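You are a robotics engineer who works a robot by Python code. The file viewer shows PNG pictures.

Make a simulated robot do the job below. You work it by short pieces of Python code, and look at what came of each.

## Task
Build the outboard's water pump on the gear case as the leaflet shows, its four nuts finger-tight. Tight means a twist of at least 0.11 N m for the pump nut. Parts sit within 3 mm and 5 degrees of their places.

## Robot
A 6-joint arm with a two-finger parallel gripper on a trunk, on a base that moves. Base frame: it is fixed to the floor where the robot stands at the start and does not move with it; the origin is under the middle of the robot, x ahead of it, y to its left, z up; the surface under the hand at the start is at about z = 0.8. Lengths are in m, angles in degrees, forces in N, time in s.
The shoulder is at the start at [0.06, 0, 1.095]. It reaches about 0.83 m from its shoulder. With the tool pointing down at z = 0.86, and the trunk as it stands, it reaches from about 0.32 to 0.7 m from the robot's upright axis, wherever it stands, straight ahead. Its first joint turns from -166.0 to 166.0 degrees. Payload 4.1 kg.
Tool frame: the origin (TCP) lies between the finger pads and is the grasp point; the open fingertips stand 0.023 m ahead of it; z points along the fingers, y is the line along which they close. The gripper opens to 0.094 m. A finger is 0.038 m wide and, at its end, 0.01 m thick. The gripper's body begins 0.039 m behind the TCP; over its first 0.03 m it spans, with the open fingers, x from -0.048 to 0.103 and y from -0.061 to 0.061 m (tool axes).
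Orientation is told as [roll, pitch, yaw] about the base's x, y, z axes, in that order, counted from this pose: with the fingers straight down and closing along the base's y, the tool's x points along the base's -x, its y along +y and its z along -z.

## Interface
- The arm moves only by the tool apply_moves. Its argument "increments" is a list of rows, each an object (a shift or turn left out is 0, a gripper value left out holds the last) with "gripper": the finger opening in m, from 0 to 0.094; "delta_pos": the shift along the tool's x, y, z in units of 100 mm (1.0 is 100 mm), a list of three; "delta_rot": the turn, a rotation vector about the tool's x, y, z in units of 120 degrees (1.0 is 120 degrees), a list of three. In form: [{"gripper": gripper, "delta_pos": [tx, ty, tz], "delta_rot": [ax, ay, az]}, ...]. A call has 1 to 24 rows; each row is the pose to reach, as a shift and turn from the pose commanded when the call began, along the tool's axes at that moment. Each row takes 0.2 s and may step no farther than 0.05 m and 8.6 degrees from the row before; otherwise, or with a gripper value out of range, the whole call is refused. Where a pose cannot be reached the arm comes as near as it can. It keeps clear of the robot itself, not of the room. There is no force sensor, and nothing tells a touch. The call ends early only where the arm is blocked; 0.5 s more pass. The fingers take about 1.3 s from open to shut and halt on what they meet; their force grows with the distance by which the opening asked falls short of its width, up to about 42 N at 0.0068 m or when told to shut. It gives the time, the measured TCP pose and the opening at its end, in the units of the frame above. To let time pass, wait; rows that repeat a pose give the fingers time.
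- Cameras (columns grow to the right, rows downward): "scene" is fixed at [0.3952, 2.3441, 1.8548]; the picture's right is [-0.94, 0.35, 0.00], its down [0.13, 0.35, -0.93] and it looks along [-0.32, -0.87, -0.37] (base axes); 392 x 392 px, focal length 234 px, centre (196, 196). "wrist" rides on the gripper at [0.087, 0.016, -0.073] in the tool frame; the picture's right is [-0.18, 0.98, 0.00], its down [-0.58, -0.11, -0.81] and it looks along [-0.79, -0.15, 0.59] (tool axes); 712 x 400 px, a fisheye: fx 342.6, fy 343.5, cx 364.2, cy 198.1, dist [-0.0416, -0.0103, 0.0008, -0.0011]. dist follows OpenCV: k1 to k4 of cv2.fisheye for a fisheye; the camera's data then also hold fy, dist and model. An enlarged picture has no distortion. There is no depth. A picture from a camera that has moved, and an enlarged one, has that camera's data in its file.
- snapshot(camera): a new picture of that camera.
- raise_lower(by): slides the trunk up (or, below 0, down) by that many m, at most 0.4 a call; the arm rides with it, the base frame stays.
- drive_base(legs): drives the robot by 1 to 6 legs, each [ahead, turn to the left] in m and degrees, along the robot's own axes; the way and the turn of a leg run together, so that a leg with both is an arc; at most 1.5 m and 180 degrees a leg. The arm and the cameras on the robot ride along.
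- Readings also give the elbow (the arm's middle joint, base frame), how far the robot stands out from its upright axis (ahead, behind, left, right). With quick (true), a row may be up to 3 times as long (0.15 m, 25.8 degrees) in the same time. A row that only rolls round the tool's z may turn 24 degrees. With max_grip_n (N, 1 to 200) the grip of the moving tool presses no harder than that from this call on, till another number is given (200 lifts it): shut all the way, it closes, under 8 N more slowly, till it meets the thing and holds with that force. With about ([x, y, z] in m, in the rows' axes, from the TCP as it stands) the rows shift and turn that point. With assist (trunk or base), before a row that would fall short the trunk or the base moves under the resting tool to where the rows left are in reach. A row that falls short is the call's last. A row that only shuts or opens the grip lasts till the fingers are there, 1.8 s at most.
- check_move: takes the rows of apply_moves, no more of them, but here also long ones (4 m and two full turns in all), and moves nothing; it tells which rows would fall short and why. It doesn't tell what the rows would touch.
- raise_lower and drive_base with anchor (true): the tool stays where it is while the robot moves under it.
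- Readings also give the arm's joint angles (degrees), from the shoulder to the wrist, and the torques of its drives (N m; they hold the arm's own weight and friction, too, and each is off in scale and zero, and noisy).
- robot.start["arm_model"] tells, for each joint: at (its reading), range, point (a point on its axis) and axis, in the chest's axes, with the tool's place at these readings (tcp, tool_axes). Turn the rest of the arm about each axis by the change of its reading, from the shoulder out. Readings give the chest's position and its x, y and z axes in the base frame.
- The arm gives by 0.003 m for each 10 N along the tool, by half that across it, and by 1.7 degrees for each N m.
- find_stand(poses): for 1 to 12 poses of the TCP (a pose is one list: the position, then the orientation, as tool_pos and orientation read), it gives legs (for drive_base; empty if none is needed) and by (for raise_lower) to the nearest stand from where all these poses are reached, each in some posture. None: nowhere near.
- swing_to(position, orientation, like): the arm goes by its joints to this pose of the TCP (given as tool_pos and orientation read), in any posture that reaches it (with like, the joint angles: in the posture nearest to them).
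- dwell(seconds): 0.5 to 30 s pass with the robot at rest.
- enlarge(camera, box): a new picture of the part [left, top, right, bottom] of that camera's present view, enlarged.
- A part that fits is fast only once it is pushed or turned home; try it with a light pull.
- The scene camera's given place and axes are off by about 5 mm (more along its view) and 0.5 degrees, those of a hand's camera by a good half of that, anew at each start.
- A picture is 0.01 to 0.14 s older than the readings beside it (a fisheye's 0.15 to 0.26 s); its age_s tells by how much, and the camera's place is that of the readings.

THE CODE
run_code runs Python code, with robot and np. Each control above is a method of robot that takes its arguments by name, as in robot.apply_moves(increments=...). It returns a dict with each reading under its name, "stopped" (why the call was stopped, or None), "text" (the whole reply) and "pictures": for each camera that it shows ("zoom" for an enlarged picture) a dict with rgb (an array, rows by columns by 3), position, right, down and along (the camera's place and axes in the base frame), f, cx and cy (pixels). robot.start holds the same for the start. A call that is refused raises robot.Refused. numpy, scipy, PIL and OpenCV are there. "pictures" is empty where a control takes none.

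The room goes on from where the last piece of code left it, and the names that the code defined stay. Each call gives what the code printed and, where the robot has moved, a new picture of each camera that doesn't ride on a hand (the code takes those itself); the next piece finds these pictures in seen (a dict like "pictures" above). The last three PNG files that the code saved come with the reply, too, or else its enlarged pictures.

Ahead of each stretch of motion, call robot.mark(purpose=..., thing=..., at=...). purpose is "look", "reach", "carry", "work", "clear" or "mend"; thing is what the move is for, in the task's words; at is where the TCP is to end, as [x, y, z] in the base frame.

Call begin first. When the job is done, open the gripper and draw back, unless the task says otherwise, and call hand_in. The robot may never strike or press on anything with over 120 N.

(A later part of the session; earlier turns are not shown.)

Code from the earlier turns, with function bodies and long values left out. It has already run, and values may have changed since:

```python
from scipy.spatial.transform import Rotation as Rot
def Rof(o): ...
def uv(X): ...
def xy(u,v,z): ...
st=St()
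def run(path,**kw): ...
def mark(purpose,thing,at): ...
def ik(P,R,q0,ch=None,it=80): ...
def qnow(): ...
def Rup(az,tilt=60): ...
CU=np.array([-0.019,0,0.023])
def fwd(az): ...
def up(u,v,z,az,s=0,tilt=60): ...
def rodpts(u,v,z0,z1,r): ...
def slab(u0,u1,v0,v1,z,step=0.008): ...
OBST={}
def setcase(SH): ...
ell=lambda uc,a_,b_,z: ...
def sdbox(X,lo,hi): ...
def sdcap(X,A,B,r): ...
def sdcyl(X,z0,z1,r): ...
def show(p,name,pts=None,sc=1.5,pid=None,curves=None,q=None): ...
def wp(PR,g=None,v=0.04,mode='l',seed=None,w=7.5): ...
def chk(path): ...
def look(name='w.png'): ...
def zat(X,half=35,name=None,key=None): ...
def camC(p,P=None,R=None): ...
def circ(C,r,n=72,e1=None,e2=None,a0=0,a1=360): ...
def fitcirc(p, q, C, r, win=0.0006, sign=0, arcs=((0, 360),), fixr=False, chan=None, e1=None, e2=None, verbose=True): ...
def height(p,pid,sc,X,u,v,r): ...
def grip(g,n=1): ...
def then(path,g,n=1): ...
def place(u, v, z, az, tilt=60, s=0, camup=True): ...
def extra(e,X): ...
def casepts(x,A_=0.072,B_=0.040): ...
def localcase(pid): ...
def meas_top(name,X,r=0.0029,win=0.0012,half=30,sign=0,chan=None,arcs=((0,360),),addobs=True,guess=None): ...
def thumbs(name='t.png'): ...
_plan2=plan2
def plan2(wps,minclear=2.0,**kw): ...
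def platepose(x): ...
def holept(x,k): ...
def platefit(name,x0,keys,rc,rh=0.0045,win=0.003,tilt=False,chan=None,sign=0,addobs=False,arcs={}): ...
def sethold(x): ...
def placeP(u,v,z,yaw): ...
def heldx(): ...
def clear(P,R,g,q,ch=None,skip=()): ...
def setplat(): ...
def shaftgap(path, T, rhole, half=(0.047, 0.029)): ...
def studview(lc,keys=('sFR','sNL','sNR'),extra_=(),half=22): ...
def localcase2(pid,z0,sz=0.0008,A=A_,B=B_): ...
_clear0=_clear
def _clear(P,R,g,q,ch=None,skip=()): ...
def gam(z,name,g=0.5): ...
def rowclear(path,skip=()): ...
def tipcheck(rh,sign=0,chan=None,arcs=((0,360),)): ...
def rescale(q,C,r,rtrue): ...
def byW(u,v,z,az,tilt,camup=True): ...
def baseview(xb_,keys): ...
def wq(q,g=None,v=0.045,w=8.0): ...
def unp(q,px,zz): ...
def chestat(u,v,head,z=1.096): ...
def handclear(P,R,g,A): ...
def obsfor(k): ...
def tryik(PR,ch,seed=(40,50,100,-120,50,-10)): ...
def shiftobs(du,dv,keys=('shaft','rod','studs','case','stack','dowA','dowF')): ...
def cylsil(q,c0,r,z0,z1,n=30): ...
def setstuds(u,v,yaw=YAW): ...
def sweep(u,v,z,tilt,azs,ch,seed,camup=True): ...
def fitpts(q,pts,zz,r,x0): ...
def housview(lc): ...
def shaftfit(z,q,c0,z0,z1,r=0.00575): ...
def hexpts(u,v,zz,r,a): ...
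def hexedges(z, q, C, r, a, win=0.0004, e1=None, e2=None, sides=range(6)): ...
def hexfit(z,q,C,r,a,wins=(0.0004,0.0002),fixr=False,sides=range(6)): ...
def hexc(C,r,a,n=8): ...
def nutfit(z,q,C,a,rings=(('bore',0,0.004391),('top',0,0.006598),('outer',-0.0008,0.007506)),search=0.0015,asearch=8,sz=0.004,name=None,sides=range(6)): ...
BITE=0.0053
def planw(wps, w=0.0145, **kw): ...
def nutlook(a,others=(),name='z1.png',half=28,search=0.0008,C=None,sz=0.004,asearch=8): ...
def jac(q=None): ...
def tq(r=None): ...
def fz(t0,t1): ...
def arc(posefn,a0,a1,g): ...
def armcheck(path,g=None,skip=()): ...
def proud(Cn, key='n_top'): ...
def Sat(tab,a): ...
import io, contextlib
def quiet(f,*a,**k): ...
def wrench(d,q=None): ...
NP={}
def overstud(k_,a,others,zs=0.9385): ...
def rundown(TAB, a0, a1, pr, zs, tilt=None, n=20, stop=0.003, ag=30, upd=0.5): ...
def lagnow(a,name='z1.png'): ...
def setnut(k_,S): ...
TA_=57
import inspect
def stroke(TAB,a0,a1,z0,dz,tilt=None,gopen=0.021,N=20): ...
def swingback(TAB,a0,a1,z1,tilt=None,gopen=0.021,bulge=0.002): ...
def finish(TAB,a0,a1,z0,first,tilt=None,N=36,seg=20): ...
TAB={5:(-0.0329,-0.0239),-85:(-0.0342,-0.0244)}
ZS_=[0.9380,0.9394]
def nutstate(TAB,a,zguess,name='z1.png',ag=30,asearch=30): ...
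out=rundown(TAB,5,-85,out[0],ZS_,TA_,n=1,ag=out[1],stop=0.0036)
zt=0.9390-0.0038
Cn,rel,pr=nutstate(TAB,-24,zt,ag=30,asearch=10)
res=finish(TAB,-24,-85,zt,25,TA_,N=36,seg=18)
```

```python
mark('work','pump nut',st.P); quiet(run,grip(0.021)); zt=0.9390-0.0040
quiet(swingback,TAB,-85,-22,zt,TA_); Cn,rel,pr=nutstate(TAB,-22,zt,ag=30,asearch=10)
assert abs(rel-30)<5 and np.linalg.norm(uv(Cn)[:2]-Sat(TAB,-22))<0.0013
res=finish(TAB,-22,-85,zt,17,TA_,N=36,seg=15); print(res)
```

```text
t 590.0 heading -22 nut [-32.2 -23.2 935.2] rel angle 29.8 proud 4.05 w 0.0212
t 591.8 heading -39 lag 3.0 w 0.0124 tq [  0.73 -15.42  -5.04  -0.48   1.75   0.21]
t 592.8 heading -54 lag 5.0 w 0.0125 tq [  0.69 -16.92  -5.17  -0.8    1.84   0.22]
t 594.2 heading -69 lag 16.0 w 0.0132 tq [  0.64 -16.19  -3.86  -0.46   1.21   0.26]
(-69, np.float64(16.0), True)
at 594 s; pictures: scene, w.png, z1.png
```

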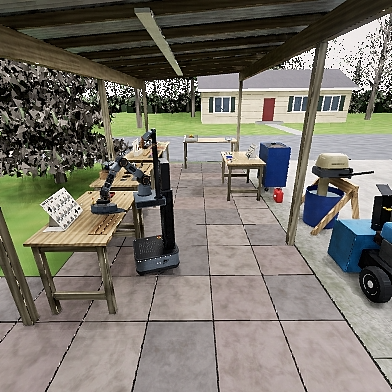

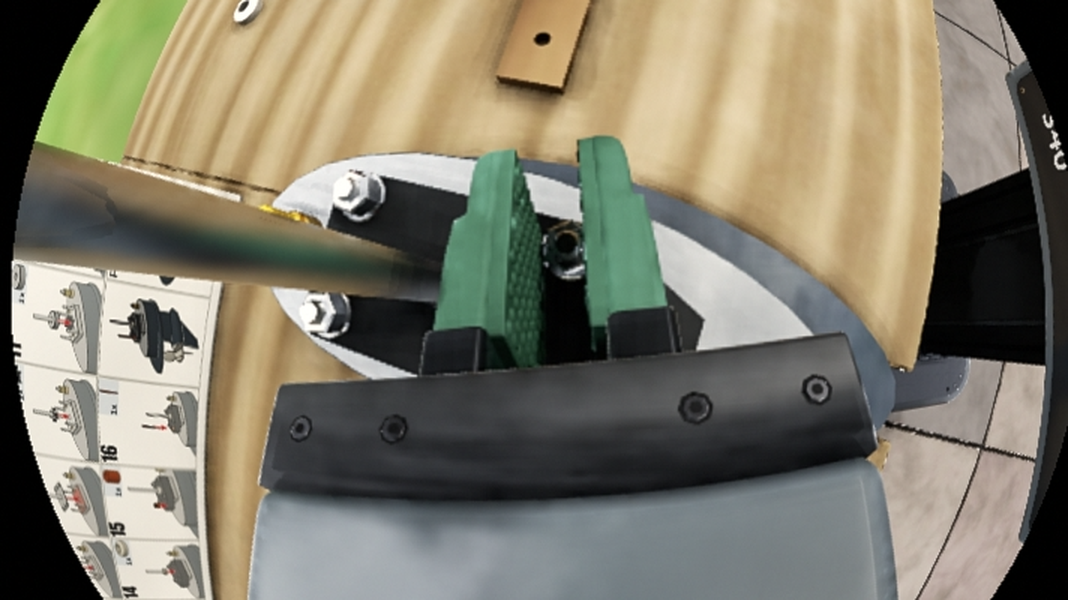

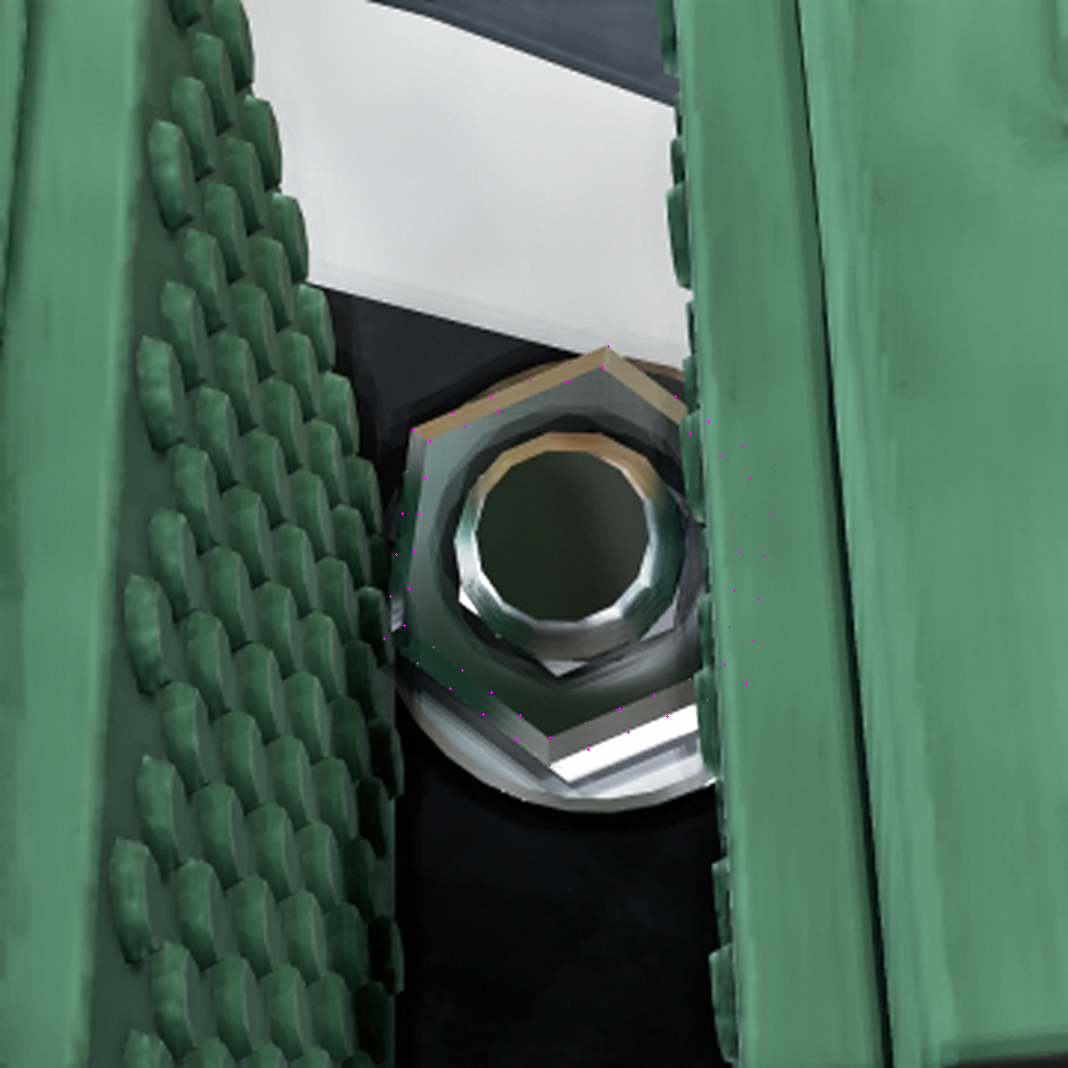

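```python
setnut('sNR',(-0.0333,-0.0236)); st.box=None
print(NP, OBST['nutB'], OBST['nutold'])
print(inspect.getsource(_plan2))
nB=np.array(NP['B'][:2]) if len(NP['B'])<=3 else None; print(nB)
```

```text
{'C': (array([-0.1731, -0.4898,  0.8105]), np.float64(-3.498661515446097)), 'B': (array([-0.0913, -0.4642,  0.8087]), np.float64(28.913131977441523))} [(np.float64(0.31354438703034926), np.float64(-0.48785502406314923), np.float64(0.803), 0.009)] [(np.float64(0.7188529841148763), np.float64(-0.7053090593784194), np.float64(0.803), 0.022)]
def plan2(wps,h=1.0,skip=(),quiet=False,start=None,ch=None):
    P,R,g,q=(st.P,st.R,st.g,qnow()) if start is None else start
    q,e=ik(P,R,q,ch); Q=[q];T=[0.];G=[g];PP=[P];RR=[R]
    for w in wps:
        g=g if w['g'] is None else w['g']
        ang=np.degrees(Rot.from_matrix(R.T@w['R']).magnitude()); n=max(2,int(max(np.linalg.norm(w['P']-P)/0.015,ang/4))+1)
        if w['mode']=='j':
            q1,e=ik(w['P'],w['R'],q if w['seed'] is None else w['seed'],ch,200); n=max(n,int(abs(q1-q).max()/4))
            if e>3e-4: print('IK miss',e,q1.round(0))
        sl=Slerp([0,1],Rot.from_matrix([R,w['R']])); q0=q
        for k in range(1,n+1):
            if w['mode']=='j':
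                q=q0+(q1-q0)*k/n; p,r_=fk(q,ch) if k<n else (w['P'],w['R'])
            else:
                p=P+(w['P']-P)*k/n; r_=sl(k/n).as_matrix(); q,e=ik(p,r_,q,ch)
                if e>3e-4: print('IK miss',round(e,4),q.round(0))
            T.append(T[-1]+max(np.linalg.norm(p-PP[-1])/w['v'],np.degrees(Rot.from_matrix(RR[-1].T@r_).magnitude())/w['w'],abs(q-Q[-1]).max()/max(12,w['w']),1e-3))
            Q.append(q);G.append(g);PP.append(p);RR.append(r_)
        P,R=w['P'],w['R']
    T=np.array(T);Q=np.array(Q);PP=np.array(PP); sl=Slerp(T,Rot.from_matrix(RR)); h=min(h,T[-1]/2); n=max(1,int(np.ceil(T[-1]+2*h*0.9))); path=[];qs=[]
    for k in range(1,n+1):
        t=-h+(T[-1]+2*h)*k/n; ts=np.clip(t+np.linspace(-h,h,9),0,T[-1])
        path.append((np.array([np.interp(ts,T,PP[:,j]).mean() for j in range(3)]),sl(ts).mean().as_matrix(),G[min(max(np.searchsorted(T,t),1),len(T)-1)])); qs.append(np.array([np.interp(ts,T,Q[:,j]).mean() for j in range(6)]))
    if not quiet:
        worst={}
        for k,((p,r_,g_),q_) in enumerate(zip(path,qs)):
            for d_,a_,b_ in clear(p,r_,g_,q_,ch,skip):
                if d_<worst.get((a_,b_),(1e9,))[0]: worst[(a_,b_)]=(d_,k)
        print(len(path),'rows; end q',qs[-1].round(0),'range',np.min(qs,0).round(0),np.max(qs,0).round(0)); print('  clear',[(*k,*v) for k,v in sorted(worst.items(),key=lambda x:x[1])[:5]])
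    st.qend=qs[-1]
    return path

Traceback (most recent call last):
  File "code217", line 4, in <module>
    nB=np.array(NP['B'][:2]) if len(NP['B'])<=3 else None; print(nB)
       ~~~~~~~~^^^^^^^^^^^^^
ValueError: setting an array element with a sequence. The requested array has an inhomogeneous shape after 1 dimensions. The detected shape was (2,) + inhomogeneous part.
at 594 s; pictures: none, as the robot has not moved
```

```python
cB,aB=NP['B']; AB=-61
P0,R0=st.P.copy(),st.R.copy()
wps=[wp((P0+[0,0,0.022],R0),g=0.021,v=0.012),
     wp(up(-0.050,-0.13,0.962,-66,0,TA_),g=0.026,v=0.04),
     wp(up(-0.085,-0.40,0.90,AB,0,TA_),g=0.026,v=0.045),
     wp(up(cB[0],cB[1],0.8087+0.022,AB,0,TA_),g=0.026,v=0.03)]
path=plan2(wps,start=(P0,R0,0.021,qnow()),skip=('sNR',),minclear=1.5)
for p,r_,g_ in path: print((uv(p+r_@CU)*1000).round(0),end=' ')
```

```text
IK miss 0.0128 [ -17.   26.  147. -122.   72.  -50.]
IK miss 0.0268 [ -16.   26.  147. -127.   72.  -51.]
IK miss 0.0407 [ -14.   25.  147. -131.   72.  -52.]
IK miss 0.0545 [ -12.   24.  147. -136.   72.  -54.]
IK miss 0.0681 [ -10.   23.  147. -141.   72.  -56.]
IK miss 0.0814 [  -7.   22.  147. -146.   72.  -58.]
IK miss 0.0941 [  -4.   20.  147. -151.   71.  -60.]
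IK miss 0.1061 [  -1.   19.  147. -157.   70.  -63.]
IK miss 0.1165 [   3.   19.  147. -162.   72.  -62.]
IK miss 0.1231 [   8.   20.  147. -164.   73.  -61.]
IK miss 0.1313 [  13.   21.  147. -164.   75.  -60.]
IK miss 0.1437 [  18.   21.  147. -164.   77.  -60.]
IK miss 0.1593 [  23.   22.  147. -164.   79.  -59.]
IK miss 0.1769 [  28.   23.  147. -164.   81.  -59.]
IK miss 0.1959 [  33.   24.  147. -164.   83.  -59.]
IK miss 0.2154 [  39.   26.  147. -164.   85.  -60.]
IK miss 0.2352 [  44.   27.  147. -164.   87.  -61.]
IK miss 0.2547 [  48.   28.  147. -164.   89.  -62.]
IK miss 0.2739 [  53.   28.  147. -164.   90.  -63.]
IK miss 0.2924 [  58.   29.  147. -164.   91.  -64.]
IK miss 0.3102 [  62.   30.  147. -164.   92.  -66.]
IK miss 0.3271 [  66.   31.  147. -164.   93.  -67.]
IK miss 0.343 [  70.   31.  147. -164.   94.  -68.]
IK miss 0.3578 [  74.   32.  147. -164.   94.  -69.]
IK miss 0.3714 [  77.   32.  147. -164.   94.  -70.]
IK miss 0.3837 [  80.   33.  147. -164.   93.  -71.]
IK miss 0.3948 [  83.   33.  147. -164.   93.  -72.]
IK miss 0.3928 [  85.   36.  147. -164.   92.  -74.]
IK miss 0.3914 [  86.   38.  147. -164.   91.  -75.]
IK miss 0.3905 [  87.   40.  147. -164.   90.  -77.]
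IK miss 0.39 [  88.   42.  147. -164.   89.  -78.]
IK miss 0.3899 [  89.   44.  147. -164.   87.  -79.]
IK miss 0.3902 [  89.   46.  147. -164.   86.  -80.]
IK miss 0.3909 [  90.   48.  147. -164.   85.  -81.]
  follow miss row 13 0.0234 [ -16.   26.  147. -126.   72.  -50.]
  follow miss row 14 0.0494 [ -13.   24.  147. -134.   72.  -53.]
  follow miss row 15 0.0747 [  -8.   22.  147. -144.   72.  -57.]
  follow miss row 16 0.0994 [  -3.   20.  147. -154.   72.  -60.]
  follow miss row 17 0.1211 [   6.   20.  147. -164.   73.  -61.]
  follow miss row 18 0.1432 [  18.   21.  147. -164.   77.  -60.]
  follow miss row 19 0.1818 [  30.   24.  147. -164.   81.  -59.]
  follow miss row 20 0.2271 [  42.   26.  147. -164.   86.  -60.]
  follow miss row 21 0.275 [  53.   28.  147. -164.   90.  -63.]
  follow miss row 22 0.3233 [  65.   30.  147. -164.   93.  -67.]
  follow miss row 23 0.3661 [  76.   32.  147. -164.   94.  -70.]
  follow miss row 24 0.3873 [  83.   35.  147. -164.   92.  -73.]
  follow miss row 25 0.3907 [  86.   40.  147. -164.   90.  -76.]
  follow miss row 26 0.3899 [  89.   44.  147. -164.   88.  -79.]
  follow miss row 27 0.3905 [  90.   47.  147. -164.   86.  -80.]
  follow miss row 28 0.3909 [  90.   48.  147. -164.   85.  -81.]
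29 rows; end q [  90.   48.  147. -164.   85.  -81.] range [ -25.   20.  110. -164.   71.  -81.] [ 90.  48. 147. -55.  94. -32.]
  clear [('tip', 'hous', 6.1, 0), ('tip', 'nutB', 6.1, 28), ('body', 'bench', 7.0, 28), ('fore', 'robot', 7.2, 28), ('finger', 'shaft', 9.1, 2)]
[-33. -24. 933.] [-33. -24. 941.] [-34. -27. 949.] [-35. -34. 952.] [-37. -42. 953.] [-39. -50. 953.] [-40. -58. 954.] [-42. -66. 955.] [-43. -73. 955.] [-44. -81. 956.] [-45. -88. 957.] [-46. -95. 958.] [ -47. -102.  959.] [ -48. -109.  960.] [ -48. -116.  960.] [ -49. -122.  961.] [ -50. -132.  961.] [ -53. -154.  956.] [ -57. -186.  949.] [ -62. -219.  942.] [ -66. -252.  934.] [ -70. -287.  926.] [ -75. -326.  917.] [ -81. -367.  907.] [ -85. -400.  893.] [ -87. -425.  874.] [ -89. -444.  852.] [ -91. -459.  837.] [ -91. -464.  831.]
at 594 s; pictures: none, as the robot has not moved
```

```python
print(qnow().round(0))
for a in (-61,-121):
    for seed in (qnow(),np.array([-50,40,120,-60,80,-30.]),np.array([-60,40,100,-40,60,-40.])):
        P,R=up(cB[0],cB[1],0.8087+0.022,a,0,TA_); q_,e=ik(P,R,seed,None,200); print(a,q_.round(0),round(e*1000,1),_clear(P,R,0.026,q_)[:2])
for a in (-61,-121):
    wps=[wp((P0+[0,0,0.022],R0),g=0.021,v=0.012),
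         wp(up(-0.036,-0.06,0.960,-69,0,TA_),g=0.026,v=0.03),
         wp(up(cB[0],cB[1],0.8087+0.055,a,0,TA_),g=0.026,v=0.045,mode='j'),
         wp(up(cB[0],cB[1],0.8087+0.022,a,0,TA_),g=0.026,v=0.025)]
    try:
        path=plan2(wps,start=(P0,R0,0.021,qnow()),skip=('sNR',),minclear=1.5)
        for p,r_,g_ in path: print((uv(p+r_@CU)*1000).round(0),end=' ')
        print()
    except AssertionError as e: print('bad',e)
```

```text
[-24.  37. 111. -56.  72. -32.]
-61 [  90.   48.  147. -164.   85.  -81.] 390.9 [(6.1, 'tip', 'nutB'), (7.0, 'body', 'bench')]
-61 [  90.   48.  147. -164.   85.  -81.] 390.9 [(6.1, 'tip', 'nutB'), (7.0, 'body', 'bench')]
-61 [  90.   48.  147. -164.   85.  -81.] 390.9 [(6.1, 'tip', 'nutB'), (7.0, 'body', 'bench')]
-121 [  47.   56.  131. -151.   78.  -59.] 0.0 [(6.1, 'tip', 'nutB'), (7.0, 'body', 'bench')]
-121 [  47.   56.  131. -151.   78.  -59.] 0.0 [(6.1, 'tip', 'nutB'), (7.0, 'body', 'bench')]
-121 [  47.   56.  131. -151.   78.  -59.] 0.0 [(6.1, 'tip', 'nutB'), (7.0, 'body', 'bench')]
IK miss 0.0047 [ -20.   26.  147. -131.   68.  -65.]
IK miss 0.0141 [ -18.   25.  147. -135.   67.  -67.]
IK miss 0.4036571719777211 [  91.   41.  147. -164.   86.  -77.]
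IK miss 0.3988 [  91.   43.  147. -164.   86.  -78.]
IK miss 0.3946 [  91.   46.  147. -164.   85.  -79.]
IK miss 0.3909 [  90.   48.  147. -164.   85.  -81.]
  follow miss row 16 0.0051 [ -16.   26.  147. -135.   68.  -66.]
  follow miss row 17 0.0024 [  -9.   26.  147. -138.   69.  -67.]
  follow miss row 18 0.0018 [  -2.   27.  147. -140.   70.  -68.]
  follow miss row 19 0.0018 [   5.   28.  147. -141.   71.  -69.]
  follow miss row 20 0.0018 [  12.   29.  147. -143.   73.  -69.]
  follow miss row 21 0.0017 [  19.   31.  147. -145.   74.  -70.]
  follow miss row 22 0.0017 [  27.   32.  147. -147.   75.  -71.]
  follow miss row 23 0.0018 [  34.   33.  147. -149.   76.  -71.]
  follow miss row 24 0.0017 [  41.   34.  147. -151.   78.  -72.]
  follow miss row 25 0.0017 [  48.   35.  147. -153.   79.  -73.]
  follow miss row 26 0.0017 [  55.   36.  147. -155.   80.  -73.]
  follow miss row 27 0.0017 [  63.   37.  147. -156.   81.  -74.]
  follow miss row 28 0.0017 [  70.   38.  147. -158.   83.  -75.]
  follow miss row 29 0.0017 [  77.   39.  147. -160.   84.  -75.]
  follow miss row 30 0.002 [  84.   40.  147. -163.   85.  -76.]
  follow miss row 31 0.0197 [  87.   41.  147. -164.   85.  -76.]
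  follow miss row 32 0.0541 [  88.   41.  147. -164.   86.  -76.]
  follow miss row 33 0.09 [  88.   41.  147. -164.   85.  -76.]
  follow miss row 34 0.1259 [  89.   41.  147. -164.   85.  -76.]
  follow miss row 35 0.1619 [  89.   41.  147. -164.   86.  -76.]
  follow miss row 36 0.1979 [  89.   41.  147. -164.   86.  -76.]
  follow miss row 37 0.2339 [  90.   41.  147. -164.   86.  -76.]
  follow miss row 38 0.27 [  90.   41.  147. -164.   86.  -76.]
  follow miss row 39 0.3062 [  90.   41.  147. -164.   86.  -77.]
  follow miss row 40 0.3424 [  91.   41.  147. -164.   86.  -77.]
  follow miss row 41 0.3768 [  91.   41.  147. -164.   86.  -77.]
  follow miss row 42 0.3934 [  91.   44.  147. -164.   86.  -78.]
  follow miss row 43 0.3932 [  90.   46.  147. -164.   85.  -80.]
  follow miss row 44 0.3909 [  90.   48.  147. -164.   85.  -81.]
45 rows; end q [  90.   48.  147. -164.   85.  -81.] range [ -28.   26.  110. -164.   68.  -81.] [ 91.  48. 147. -55.  86. -32.]
  clear [('tip', 'nutB', 6.1, 44), ('tip', 'hous', 6.2, 0), ('body', 'bench', 7.0, 44), ('fore', 'robot', 7.2, 44), ('finger', 'shaft', 8.1, 2)]
[-33. -24. 933.] [-33. -24. 941.] [-33. -26. 949.] [-34. -28. 952.] [-35. -32. 952.] [-36. -35. 953.] [-37. -38. 953.] [-37. -41. 954.] [-37. -44. 955.] [-37. -47. 955.] [-37. -50. 956.] [-37. -52. 957.] [-37. -54. 958.] [-37. -56. 958.] [-36. -58. 959.] [-35. -60. 960.] [-26. -77. 962.] [ -14. -113.  963.] [  -9. -159.  961.] [ -10. -205.  959.] [ -17. -251.  956.] [ -28. -296.  954.] [ -45. -339.  951.] [ -67. -380.  948.] [ -94. -418.  945.] [-125. -453.  942.] [-159. -484.  939.] [-198. -510.  936.] [-239. -532.  932.] [-282. -549.  929.] [-318. -559.  925.] [-326. -560.  921.] [-307. -554.  915.] [-285. -547.  910.] [-262. -539.  904.] [-240. -531.  899.] [-217.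 -522.  893.] [-194. -513.  888.] [-172. -503.  883.] [-150. -493.  877.] [-128. -483.  872.] [-107. -472.  866.] [ -94. -466.  853.] [ -91. -464.  838.] [ -91. -464.  831.] 
IK miss 0.0047 [ -20.   26.  147. -131.   68.  -65.]
IK miss 0.0141 [ -18.   25.  147. -135.   67.  -67.]
29 rows; end q [  47.   56.  131. -151.   78.  -59.] range [ -28.   26.  110. -151.   68.  -66.] [ 47.  56. 147. -55.  78. -32.]
  clear [('tip', 'nutB', 6.1, 28), ('tip', 'hous', 6.2, 0), ('body', 'bench', 7.0, 28), ('finger', 'shaft', 8.1, 2), ('tip', 'shaft', 11.6, 2)]
[-33. -24. 933.] [-33. -24. 941.] [-33. -26. 949.] [-34. -28. 952.] [-35. -32. 952.] [-36. -35. 953.] [-37. -38. 953.] [-37. -41. 954.] [-37. -44. 955.] [-37. -47. 955.] [-37. -50. 956.] [-37. -52. 957.] [-37. -54. 958.] [-37. -56. 958.] [-36. -58. 959.] [-35. -59. 960.] [-25. -72. 960.] [ -10. -103.  955.] [  -0. -146.  946.] [   4. -191.  936.] [   4. -235.  926.] [  -2. -279.  916.] [ -13. -322.  905.] [ -29. -364.  894.] [ -49. -403.  883.] [ -72. -439.  871.] [ -87. -459.  854.] [ -91. -464.  838.] [ -91. -464.  831.]
at 594 s; pictures: none, as the robot has not moved
```

```python
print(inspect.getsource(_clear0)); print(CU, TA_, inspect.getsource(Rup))
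P,R=up(cB[0],cB[1],0.8087+0.022,-121,0,TA_); q_,e=ik(P,R,qnow(),None,200); print(uv(P),_clear0(P,R,0.026,q_,None,()))
print(uv(np.array(OBST['nutB'][0][:3])))
```

```text
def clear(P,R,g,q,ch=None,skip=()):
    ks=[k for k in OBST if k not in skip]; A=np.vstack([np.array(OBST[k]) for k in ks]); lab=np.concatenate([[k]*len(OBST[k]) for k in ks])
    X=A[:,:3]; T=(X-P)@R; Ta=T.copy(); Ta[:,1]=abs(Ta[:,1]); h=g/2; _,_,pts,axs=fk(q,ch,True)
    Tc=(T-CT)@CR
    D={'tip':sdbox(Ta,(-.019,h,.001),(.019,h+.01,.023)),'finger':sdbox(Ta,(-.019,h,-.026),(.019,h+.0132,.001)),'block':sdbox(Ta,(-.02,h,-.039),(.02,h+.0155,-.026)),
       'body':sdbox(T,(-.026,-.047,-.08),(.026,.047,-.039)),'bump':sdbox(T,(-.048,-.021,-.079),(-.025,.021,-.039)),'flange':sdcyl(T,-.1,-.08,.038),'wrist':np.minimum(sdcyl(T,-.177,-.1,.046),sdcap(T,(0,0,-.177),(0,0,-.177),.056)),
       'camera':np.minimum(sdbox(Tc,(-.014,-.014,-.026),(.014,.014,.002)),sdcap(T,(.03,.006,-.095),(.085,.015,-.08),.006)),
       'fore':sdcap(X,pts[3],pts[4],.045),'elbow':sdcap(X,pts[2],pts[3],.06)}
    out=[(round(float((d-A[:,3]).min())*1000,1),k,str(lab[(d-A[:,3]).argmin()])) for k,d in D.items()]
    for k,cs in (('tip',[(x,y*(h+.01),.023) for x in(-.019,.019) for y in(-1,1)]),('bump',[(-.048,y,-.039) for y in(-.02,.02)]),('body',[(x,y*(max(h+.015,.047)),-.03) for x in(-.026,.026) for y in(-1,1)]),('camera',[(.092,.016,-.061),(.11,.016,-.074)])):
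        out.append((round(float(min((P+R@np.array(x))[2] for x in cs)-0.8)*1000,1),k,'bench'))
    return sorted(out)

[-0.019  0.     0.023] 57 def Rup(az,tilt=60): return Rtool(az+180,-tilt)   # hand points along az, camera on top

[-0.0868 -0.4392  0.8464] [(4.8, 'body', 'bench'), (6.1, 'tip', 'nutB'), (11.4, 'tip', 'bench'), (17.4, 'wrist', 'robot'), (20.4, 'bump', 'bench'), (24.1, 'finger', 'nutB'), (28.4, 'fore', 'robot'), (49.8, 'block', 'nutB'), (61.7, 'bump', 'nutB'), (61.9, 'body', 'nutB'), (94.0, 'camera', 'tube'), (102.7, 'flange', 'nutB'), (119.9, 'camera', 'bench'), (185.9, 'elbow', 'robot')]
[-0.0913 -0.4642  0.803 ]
at 594 s; pictures: none, as the robot has not moved
```

```python
import types
R0=np.diag([-1.,1,-1])
print('check deg',np.degrees(Rot.from_matrix(Rof(st.last['orientation'])@st.R.T).magnitude()).round(2), np.degrees(Rot.from_matrix(Rup(-69,57)@st.R.T).magnitude()).round(3))
Pa,Ra=st.P.copy(),st.R.copy()
for a in (-61,-121):
    P,R=up(cB[0],cB[1],0.8087+0.022,a,0,TA_); q_,e=ik(P,R,qnow(),None,200); print(a,q_.round(0),round(e*1000,1),_clear(P,R,0.026,q_)[:3])
    wps=[wp((Pa+[0,0,0.022],Ra),g=0.021,v=0.012),
         wp(up(-0.036,-0.06,0.960,-69,0,TA_),g=0.026,v=0.03),
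         wp(up(cB[0],cB[1],0.8087+0.055,a,0,TA_),g=0.026,v=0.045,mode='j'),
         wp(up(cB[0],cB[1],0.8087+0.022,a,0,TA_),g=0.026,v=0.025)]
    try:
        path=plan2(wps,start=(Pa,Ra,0.021,qnow()),skip=('sNR',),minclear=1.5)
        for p,r_,g_ in path: print((uv(p+r_@CU)*1000).round(0),end=' ')
        print()
    except AssertionError as e: print('bad',e)
```

```text
check deg 0.62 0.0
-61 [  52.   45.  133. -152.   55.   -1.] 0.0 [(21.6, 'tip', 'nutB'), (32.9, 'tip', 'bench'), (36.7, 'finger', 'nutB')]
17 rows; end q [  52.   45.  133. -152.   55.   -1.] range [ -24.   31.  110. -152.   53.  -34.] [ 52.  45. 134. -55.  73.  -1.]
  clear [('body', 'shaft', -2.6, 3), ('wrist', 'shaft', -0.2, 6), ('tip', 'hous', 6.1, 0), ('flange', 'shaft', 9.0, 4), ('finger', 'shaft', 10.5, 0)]
bad [(('body', 'shaft'), (-2.6, 3)), (('wrist', 'shaft'), (-0.2, 6))]
-121 [ 40.  53. 104. -69.  63. -26.] 0.0 [(21.6, 'tip', 'nutB'), (29.8, 'wrist', 'tube'), (32.9, 'tip', 'bench')]
16 rows; end q [ 40.  53. 104. -69.  63. -26.] range [-24.  32. 104. -69.  63. -34.] [ 40.  53. 115. -55.  73. -26.]
  clear [('wrist', 'shaft', -29.7, 6), ('fore', 'shaft', -18.7, 6), ('body', 'shaft', -4.2, 4), ('flange', 'shaft', 4.8, 4), ('tip', 'hous', 6.3, 0)]
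bad [(('wrist', 'shaft'), (-29.7, 6)), (('fore', 'shaft'), (-18.7, 6)), (('body', 'shaft'), (-4.2, 4))]
at 594 s; pictures: none, as the robot has not moved
```

```python
import itertools
res=[]
for u1,v1,a1 in itertools.product((-0.05,-0.065),(-0.04,-0.07,-0.11),(-69,-58)):
    wps=[wp((Pa+[0,0,0.020],Ra),g=0.021,v=0.012),
         wp(up(u1,v1,0.958,a1,0,TA_),g=0.026,v=0.03),
         wp(up(cB[0],cB[1],0.8087+0.055,-61,0,TA_),g=0.026,v=0.045,mode='j'),
         wp(up(cB[0],cB[1],0.8087+0.022,-61,0,TA_),g=0.026,v=0.025)]
    buf=io.StringIO()
    with contextlib.redirect_stdout(buf):
        try: path=plan2(wps,start=(Pa,Ra,0.021,qnow()),skip=('sNR',),minclear=-100)
        except AssertionError as e: pass
    t=buf.getvalue(); print(u1,v1,a1,'MISS' if 'miss' in t else '',t.split('range')[1].replace('\n',' '))
```

```text
-0.05 -0.04 -69   [ -24.   31.  110. -152.   53.  -33.] [ 52.  45. 134. -55.  73.  -1.]   clear [('body', 'shaft', 0.7, 4), ('wrist', 'shaft', 1.9, 6), ('tip', 'hous', 6.1, 0), ('finger', 'shaft', 10.5, 0), ('flange', 'shaft', 10.7, 4)] 
-0.05 -0.04 -58   [ -24.   28.  110. -152.   52.  -33.] [ 52.  45. 135. -55.  73.  -1.]   clear [('tip', 'hous', 6.0, 0), ('body', 'shaft', 10.3, 4), ('finger', 'shaft', 10.5, 0), ('block', 'shaft', 13.9, 0), ('tip', 'shaft', 17.3, 2)] 
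-0.05 -0.07 -69   [ -24.   29.  110. -152.   53.  -33.] [ 52.  45. 134. -55.  73.  -1.]   clear [('body', 'shaft', 6.0, 2), ('tip', 'hous', 6.1, 0), ('finger', 'shaft', 10.5, 0), ('wrist', 'shaft', 12.9, 6), ('block', 'shaft', 13.8, 1)] 
-0.05 -0.07 -58   [ -24.   26.  110. -152.   52.  -33.] [ 52.  45. 135. -56.  73.  -1.]   clear [('tip', 'hous', 6.1, 0), ('body', 'shaft', 8.8, 2), ('finger', 'shaft', 10.5, 0), ('block', 'shaft', 13.9, 0), ('tip', 'shaft', 20.0, 2)] 
-0.05 -0.11 -69   [ -24.   27.  110. -152.   53.  -33.] [ 52.  45. 135. -55.  73.  -1.]   clear [('body', 'shaft', 3.9, 2), ('tip', 'hous', 6.2, 0), ('finger', 'shaft', 10.5, 0), ('block', 'shaft', 13.2, 2), ('tip', 'shaft', 18.6, 2)] 
-0.05 -0.11 -58   [ -24.   24.  110. -152.   52.  -33.] [ 52.  45. 135. -56.  73.  -1.]   clear [('body', 'shaft', 5.7, 2), ('tip', 'hous', 6.1, 0), ('finger', 'shaft', 10.5, 0), ('block', 'shaft', 13.7, 1), ('tip', 'shaft', 18.7, 2)] 
-0.065 -0.04 -69   [ -24.   30.  110. -152.   53.  -33.] [ 52.  45. 134. -55.  73.  -1.]   clear [('tip', 'hous', 6.2, 0), ('finger', 'shaft', 10.5, 0), ('wrist', 'shaft', 11.5, 6), ('body', 'shaft', 13.4, 4), ('block', 'shaft', 13.9, 0)] 
-0.065 -0.04 -58   [ -25.   27.  110. -152.   52.  -33.] [ 52.  45. 135. -55.  73.  -1.]   clear [('tip', 'hous', 6.0, 0), ('finger', 'shaft', 10.5, 0), ('block', 'shaft', 13.9, 0), ('body', 'shaft', 15.5, 0), ('tip', 'shaft', 20.9, 2)] 
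-0.065 -0.07 -69   [ -24.   28.  110. -152.   53.  -33.] [ 52.  45. 135. -55.  73.  -1.]   clear [('tip', 'hous', 6.2, 0), ('body', 'shaft', 8.7, 2), ('finger', 'shaft', 10.5, 0), ('block', 'shaft', 13.9, 0), ('tip', 'nutB', 21.6, 16)] 
-0.065 -0.07 -58   [ -24.   25.  110. -152.   52.  -33.] [ 52.  45. 135. -56.  73.  -1.]   clear [('tip', 'hous', 6.1, 0), ('finger', 'shaft', 10.5, 0), ('body', 'shaft', 11.2, 2), ('block', 'shaft', 13.9, 0), ('tip', 'nutB', 21.6, 16)] 
-0.065 -0.11 -69   [ -24.   25.  110. -152.   53.  -33.] [ 52.  45. 135. -55.  73.  -1.]   clear [('body', 'shaft', 5.2, 2), ('tip', 'hous', 6.2, 0), ('finger', 'shaft', 10.5, 0), ('block', 'shaft', 13.9, 0), ('tip', 'shaft', 20.6, 2)] 
-0.065 -0.11 -58   [ -24.   22.  110. -152.   52.  -33.] [ 52.  45. 136. -56.  73.  -1.]   clear [('tip', 'hous', 6.2, 0), ('body', 'shaft', 7.0, 2), ('finger', 'shaft', 10.5, 0), ('block', 'shaft', 13.9, 0), ('tip', 'shaft', 20.7, 2)]
at 594 s; pictures: none, as the robot has not moved
```

```python
mark('clear','pump nut',st.P); r=run(grip(0.021))
wps=[wp((Pa+[0,0,0.020],Ra),g=0.021,v=0.012),
     wp(up(-0.065,-0.045,0.958,-56,0,TA_),g=0.026,v=0.03),
     wp(up(cB[0],cB[1],0.8087+0.055,-61,0,TA_),g=0.026,v=0.04,mode='j',w=7.0),
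     wp(up(cB[0],cB[1],0.8087+0.022,-61,0,TA_),g=0.026,v=0.025)]
path=plan2(wps,skip=('sNR',),minclear=4)
print([ (uv(p+r_@CU)*1000).round(0).tolist() for p,r_,g_ in path])
mark('reach','pump nut',path[-1][0]); r=run(path)
look('w.png'); H=xy(cB[0],cB[1],0.809); z=zat(H,30,key='n_top',name='z1.png')
```

```text
t 595.1 uv [-0.0387 -0.0168  0.9572] err mm [-2.5 -0.9 -0.8] deg [ 0.3   0.01 -0.04] w 0.0215 stop None
  q [-23.5, 37.4, 0.0, 110.7, -55.6, 71.8, -31.5] tq [-0.43, -17.06, -0.21, -4.13, -0.51, 0.9, 0.07] chest [0.0531, -0.0917, 1.0953]
19 rows; end q [  52.   45.  133. -152.   55.   -1.] range [ -25.   26.  110. -152.   52.  -33.] [ 52.  45. 135. -56.  73.  -1.]
  clear [('tip', 'hous', 6.1, 0), ('finger', 'shaft', 10.5, 0), ('block', 'shaft', 13.9, 0), ('body', 'shaft', 15.5, 0), ('tip', 'tube', 20.2, 10)]
[[-33.0, -24.0, 933.0], [-34.0, -25.0, 941.0], [-41.0, -29.0, 950.0], [-52.0, -41.0, 955.0], [-50.0, -64.0, 956.0], [-33.0, -96.0, 955.0], [-16.0, -132.0, 952.0], [-4.0, -170.0, 948.0], [4.0, -208.0, 943.0], [8.0, -247.0, 937.0], [6.0, -285.0, 929.0], [-0.0, -323.0, 920.0], [-12.0, -359.0, 910.0], [-28.0, -392.0, 899.0], [-49.0, -422.0, 886.0], [-73.0, -447.0, 872.0], [-88.0, -461.0, 853.0], [-91.0, -464.0, 837.0], [-91.0, -464.0, 831.0]]
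t 599.5 uv [-0.0966 -0.4565  0.8585] err mm [-0.9 -0.2 -0.7] deg [0.1  0.02 0.26] w 0.0262 stop None
  q [52.1, 45.1, 0.0, 132.9, -152.9, 55.1, -1.1] tq [-0.63, -16.17, 0.48, -1.98, 0.06, 0.95, -0.02] chest [0.0531, -0.0918, 1.0953]
pid 183 cam-based tool minus cmd mm [-0.1 -0.5 -1.2] deg [-0.09  0.02  0.19]
at 599 s; pictures: scene, w.png, z1.png
```

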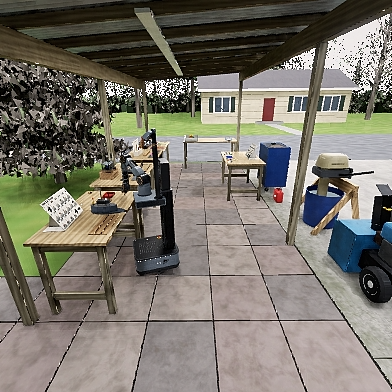

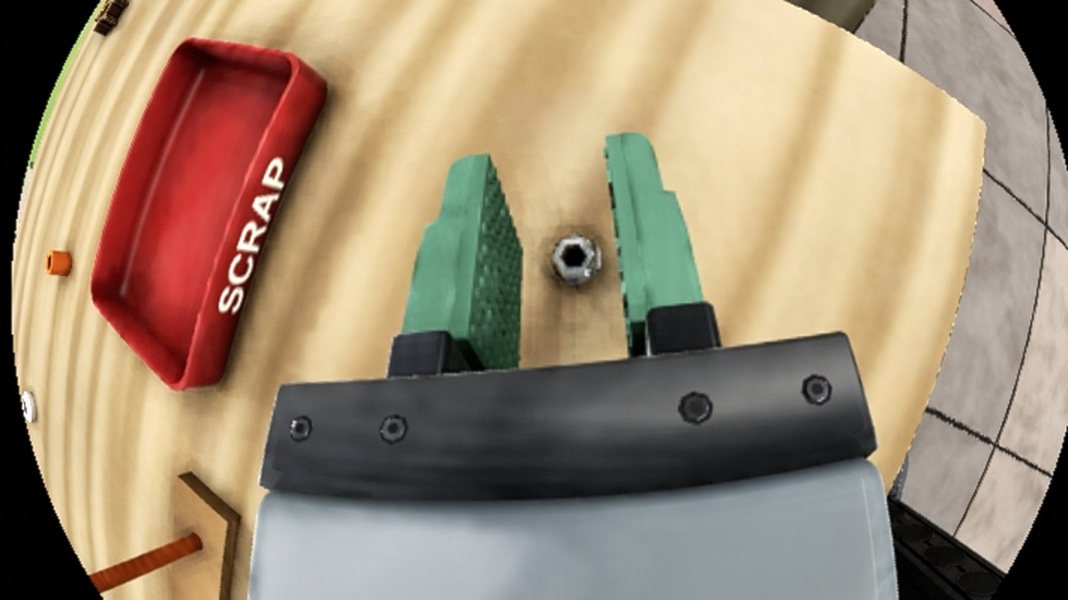

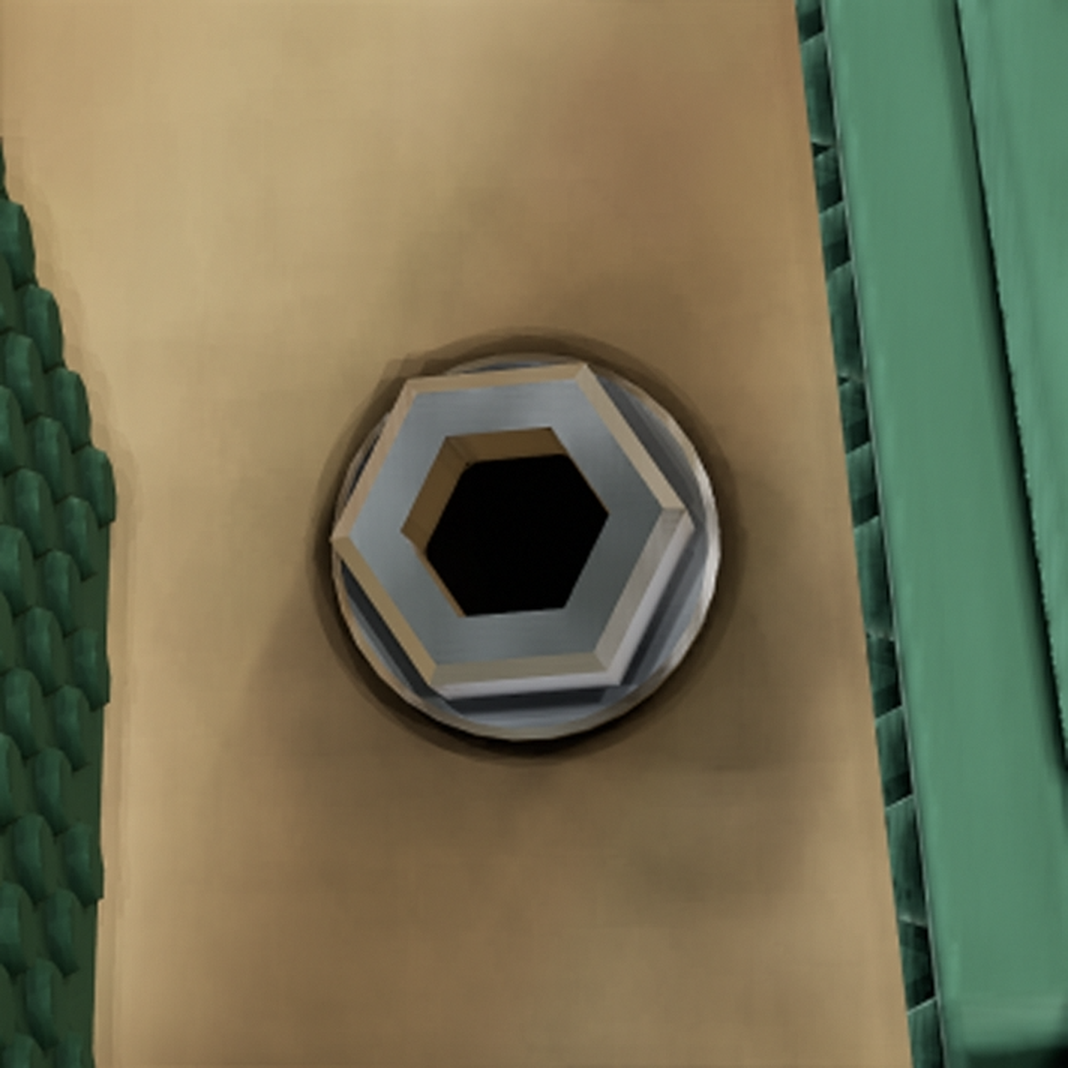

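```python
q=camC(z); Cn,an=nutfit(z,q,H,-31,search=0.002,sz=0.003,name='z1.png')
Cf,rf=fitcirc(z,q,Cn-[0,0,0.0085],0.0085,win=0.0005,arcs=((an-30+90,an-30+270),))
```

```text
nut [ -90.02 -463.84  810.14] angle -33.0 n 154 mad 0.009
circle [ -90.01 -463.85  801.64] dia 16.98 n 60 mad mm 0.014
at 599 s; pictures: z1.png
```

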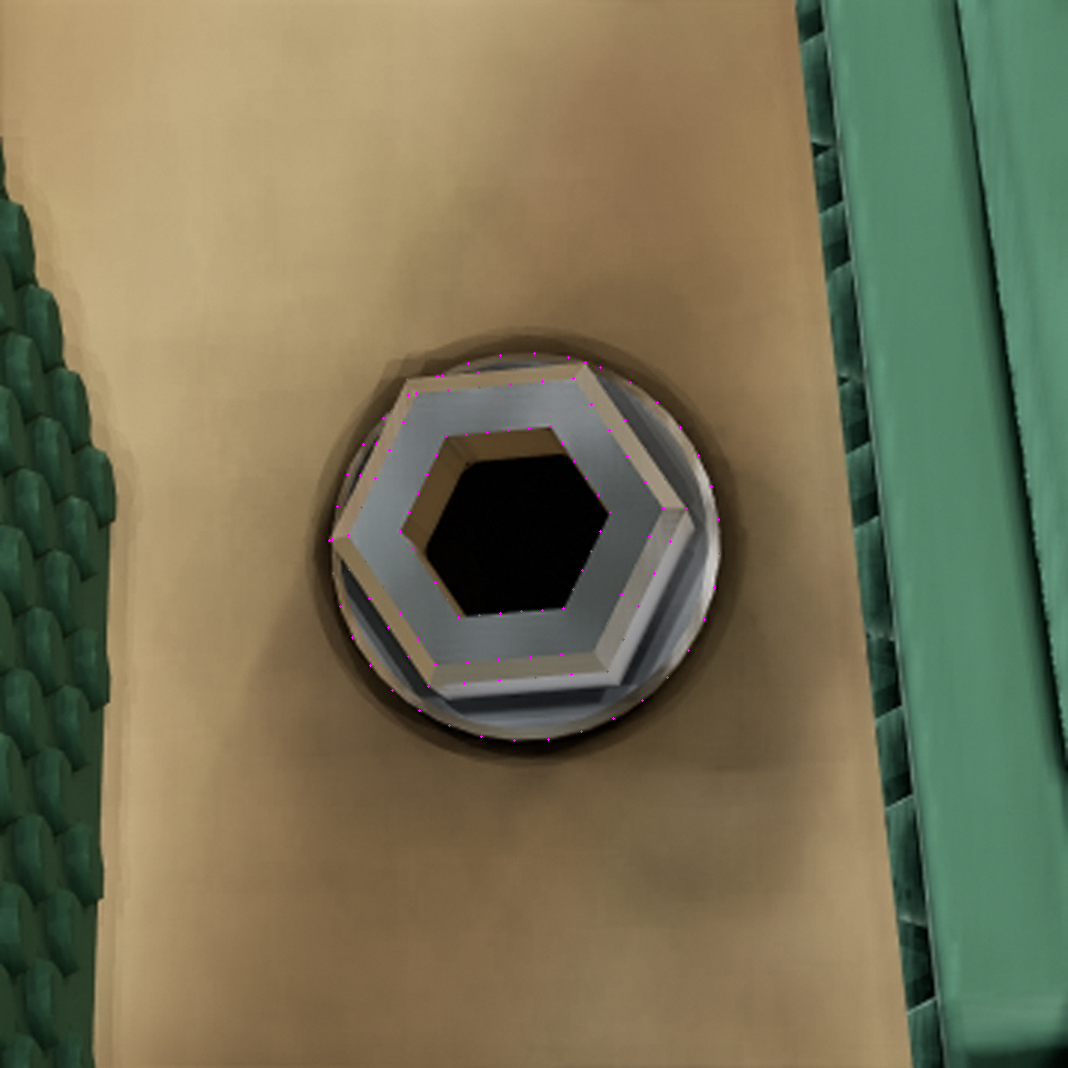

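```python
cB=uv(Cn); AB=an-30
path=plan2([wp(up(cB[0],cB[1],cB[2]+0.006,AB,st.s,TA_),g=0.022,v=0.012),wp(up(cB[0],cB[1],cB[2]-BITE,AB,st.s,TA_),g=0.022,v=0.008)],skip=('nutB',))
mark('reach','pump nut',path[-1][0]); r=run(then(path,0.009),max_grip_n=20)
look('w.png'); H=xy(*cB); z=zat(H,28,key='n_top'); q=camC(z)
Cn2,an2=nutfit(z,q,H,an,search=0.0015,sz=0.002,name='z1.png')
print('rel to corner',((Cn2-(st.P+st.R@CU))@fwd(AB)*1000).round(2),((Cn2-(st.P+st.R@CU))@fwd(AB+90)*1000).round(2),((Cn2-(st.P+st.R@CU))[2]*1000).round(2))
```

```text
5 rows; end q [  51.   50.  130. -150.   57.   -0.] range [  51.   45.  130. -152.   55.   -1.] [  52.   50.  133. -150.   57.   -0.]
  clear [('tip', 'bench', 7.0, 4), ('bump', 'bench', 16.5, 4), ('body', 'bench', 30.0, 4), ('wrist', 'robot', 40.5, 4), ('fore', 'robot', 51.5, 4)]
t 602.9 uv [-0.0947 -0.4566  0.8324] err mm [-0.9 -0.1 -0.9] deg [0.1  0.01 0.14] w 0.0123 stop None
  q [51.0, 50.5, 0.0, 129.6, -150.5, 57.0, 0.1] tq [-0.38, -16.06, -0.01, -1.71, 0.0, 1.0, -0.01] chest [0.0531, -0.0919, 1.0953]
pid 184 cam-based tool minus cmd mm [ 0.7 -1.  -2.3] deg [0.05 0.04 0.05]
nut [ -90.06 -463.44  810.02] angle -32.9 n 112 mad 0.011
rel to corner -1.07 0.15 5.18
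at 603 s; pictures: scene, w.png, z1.png
```

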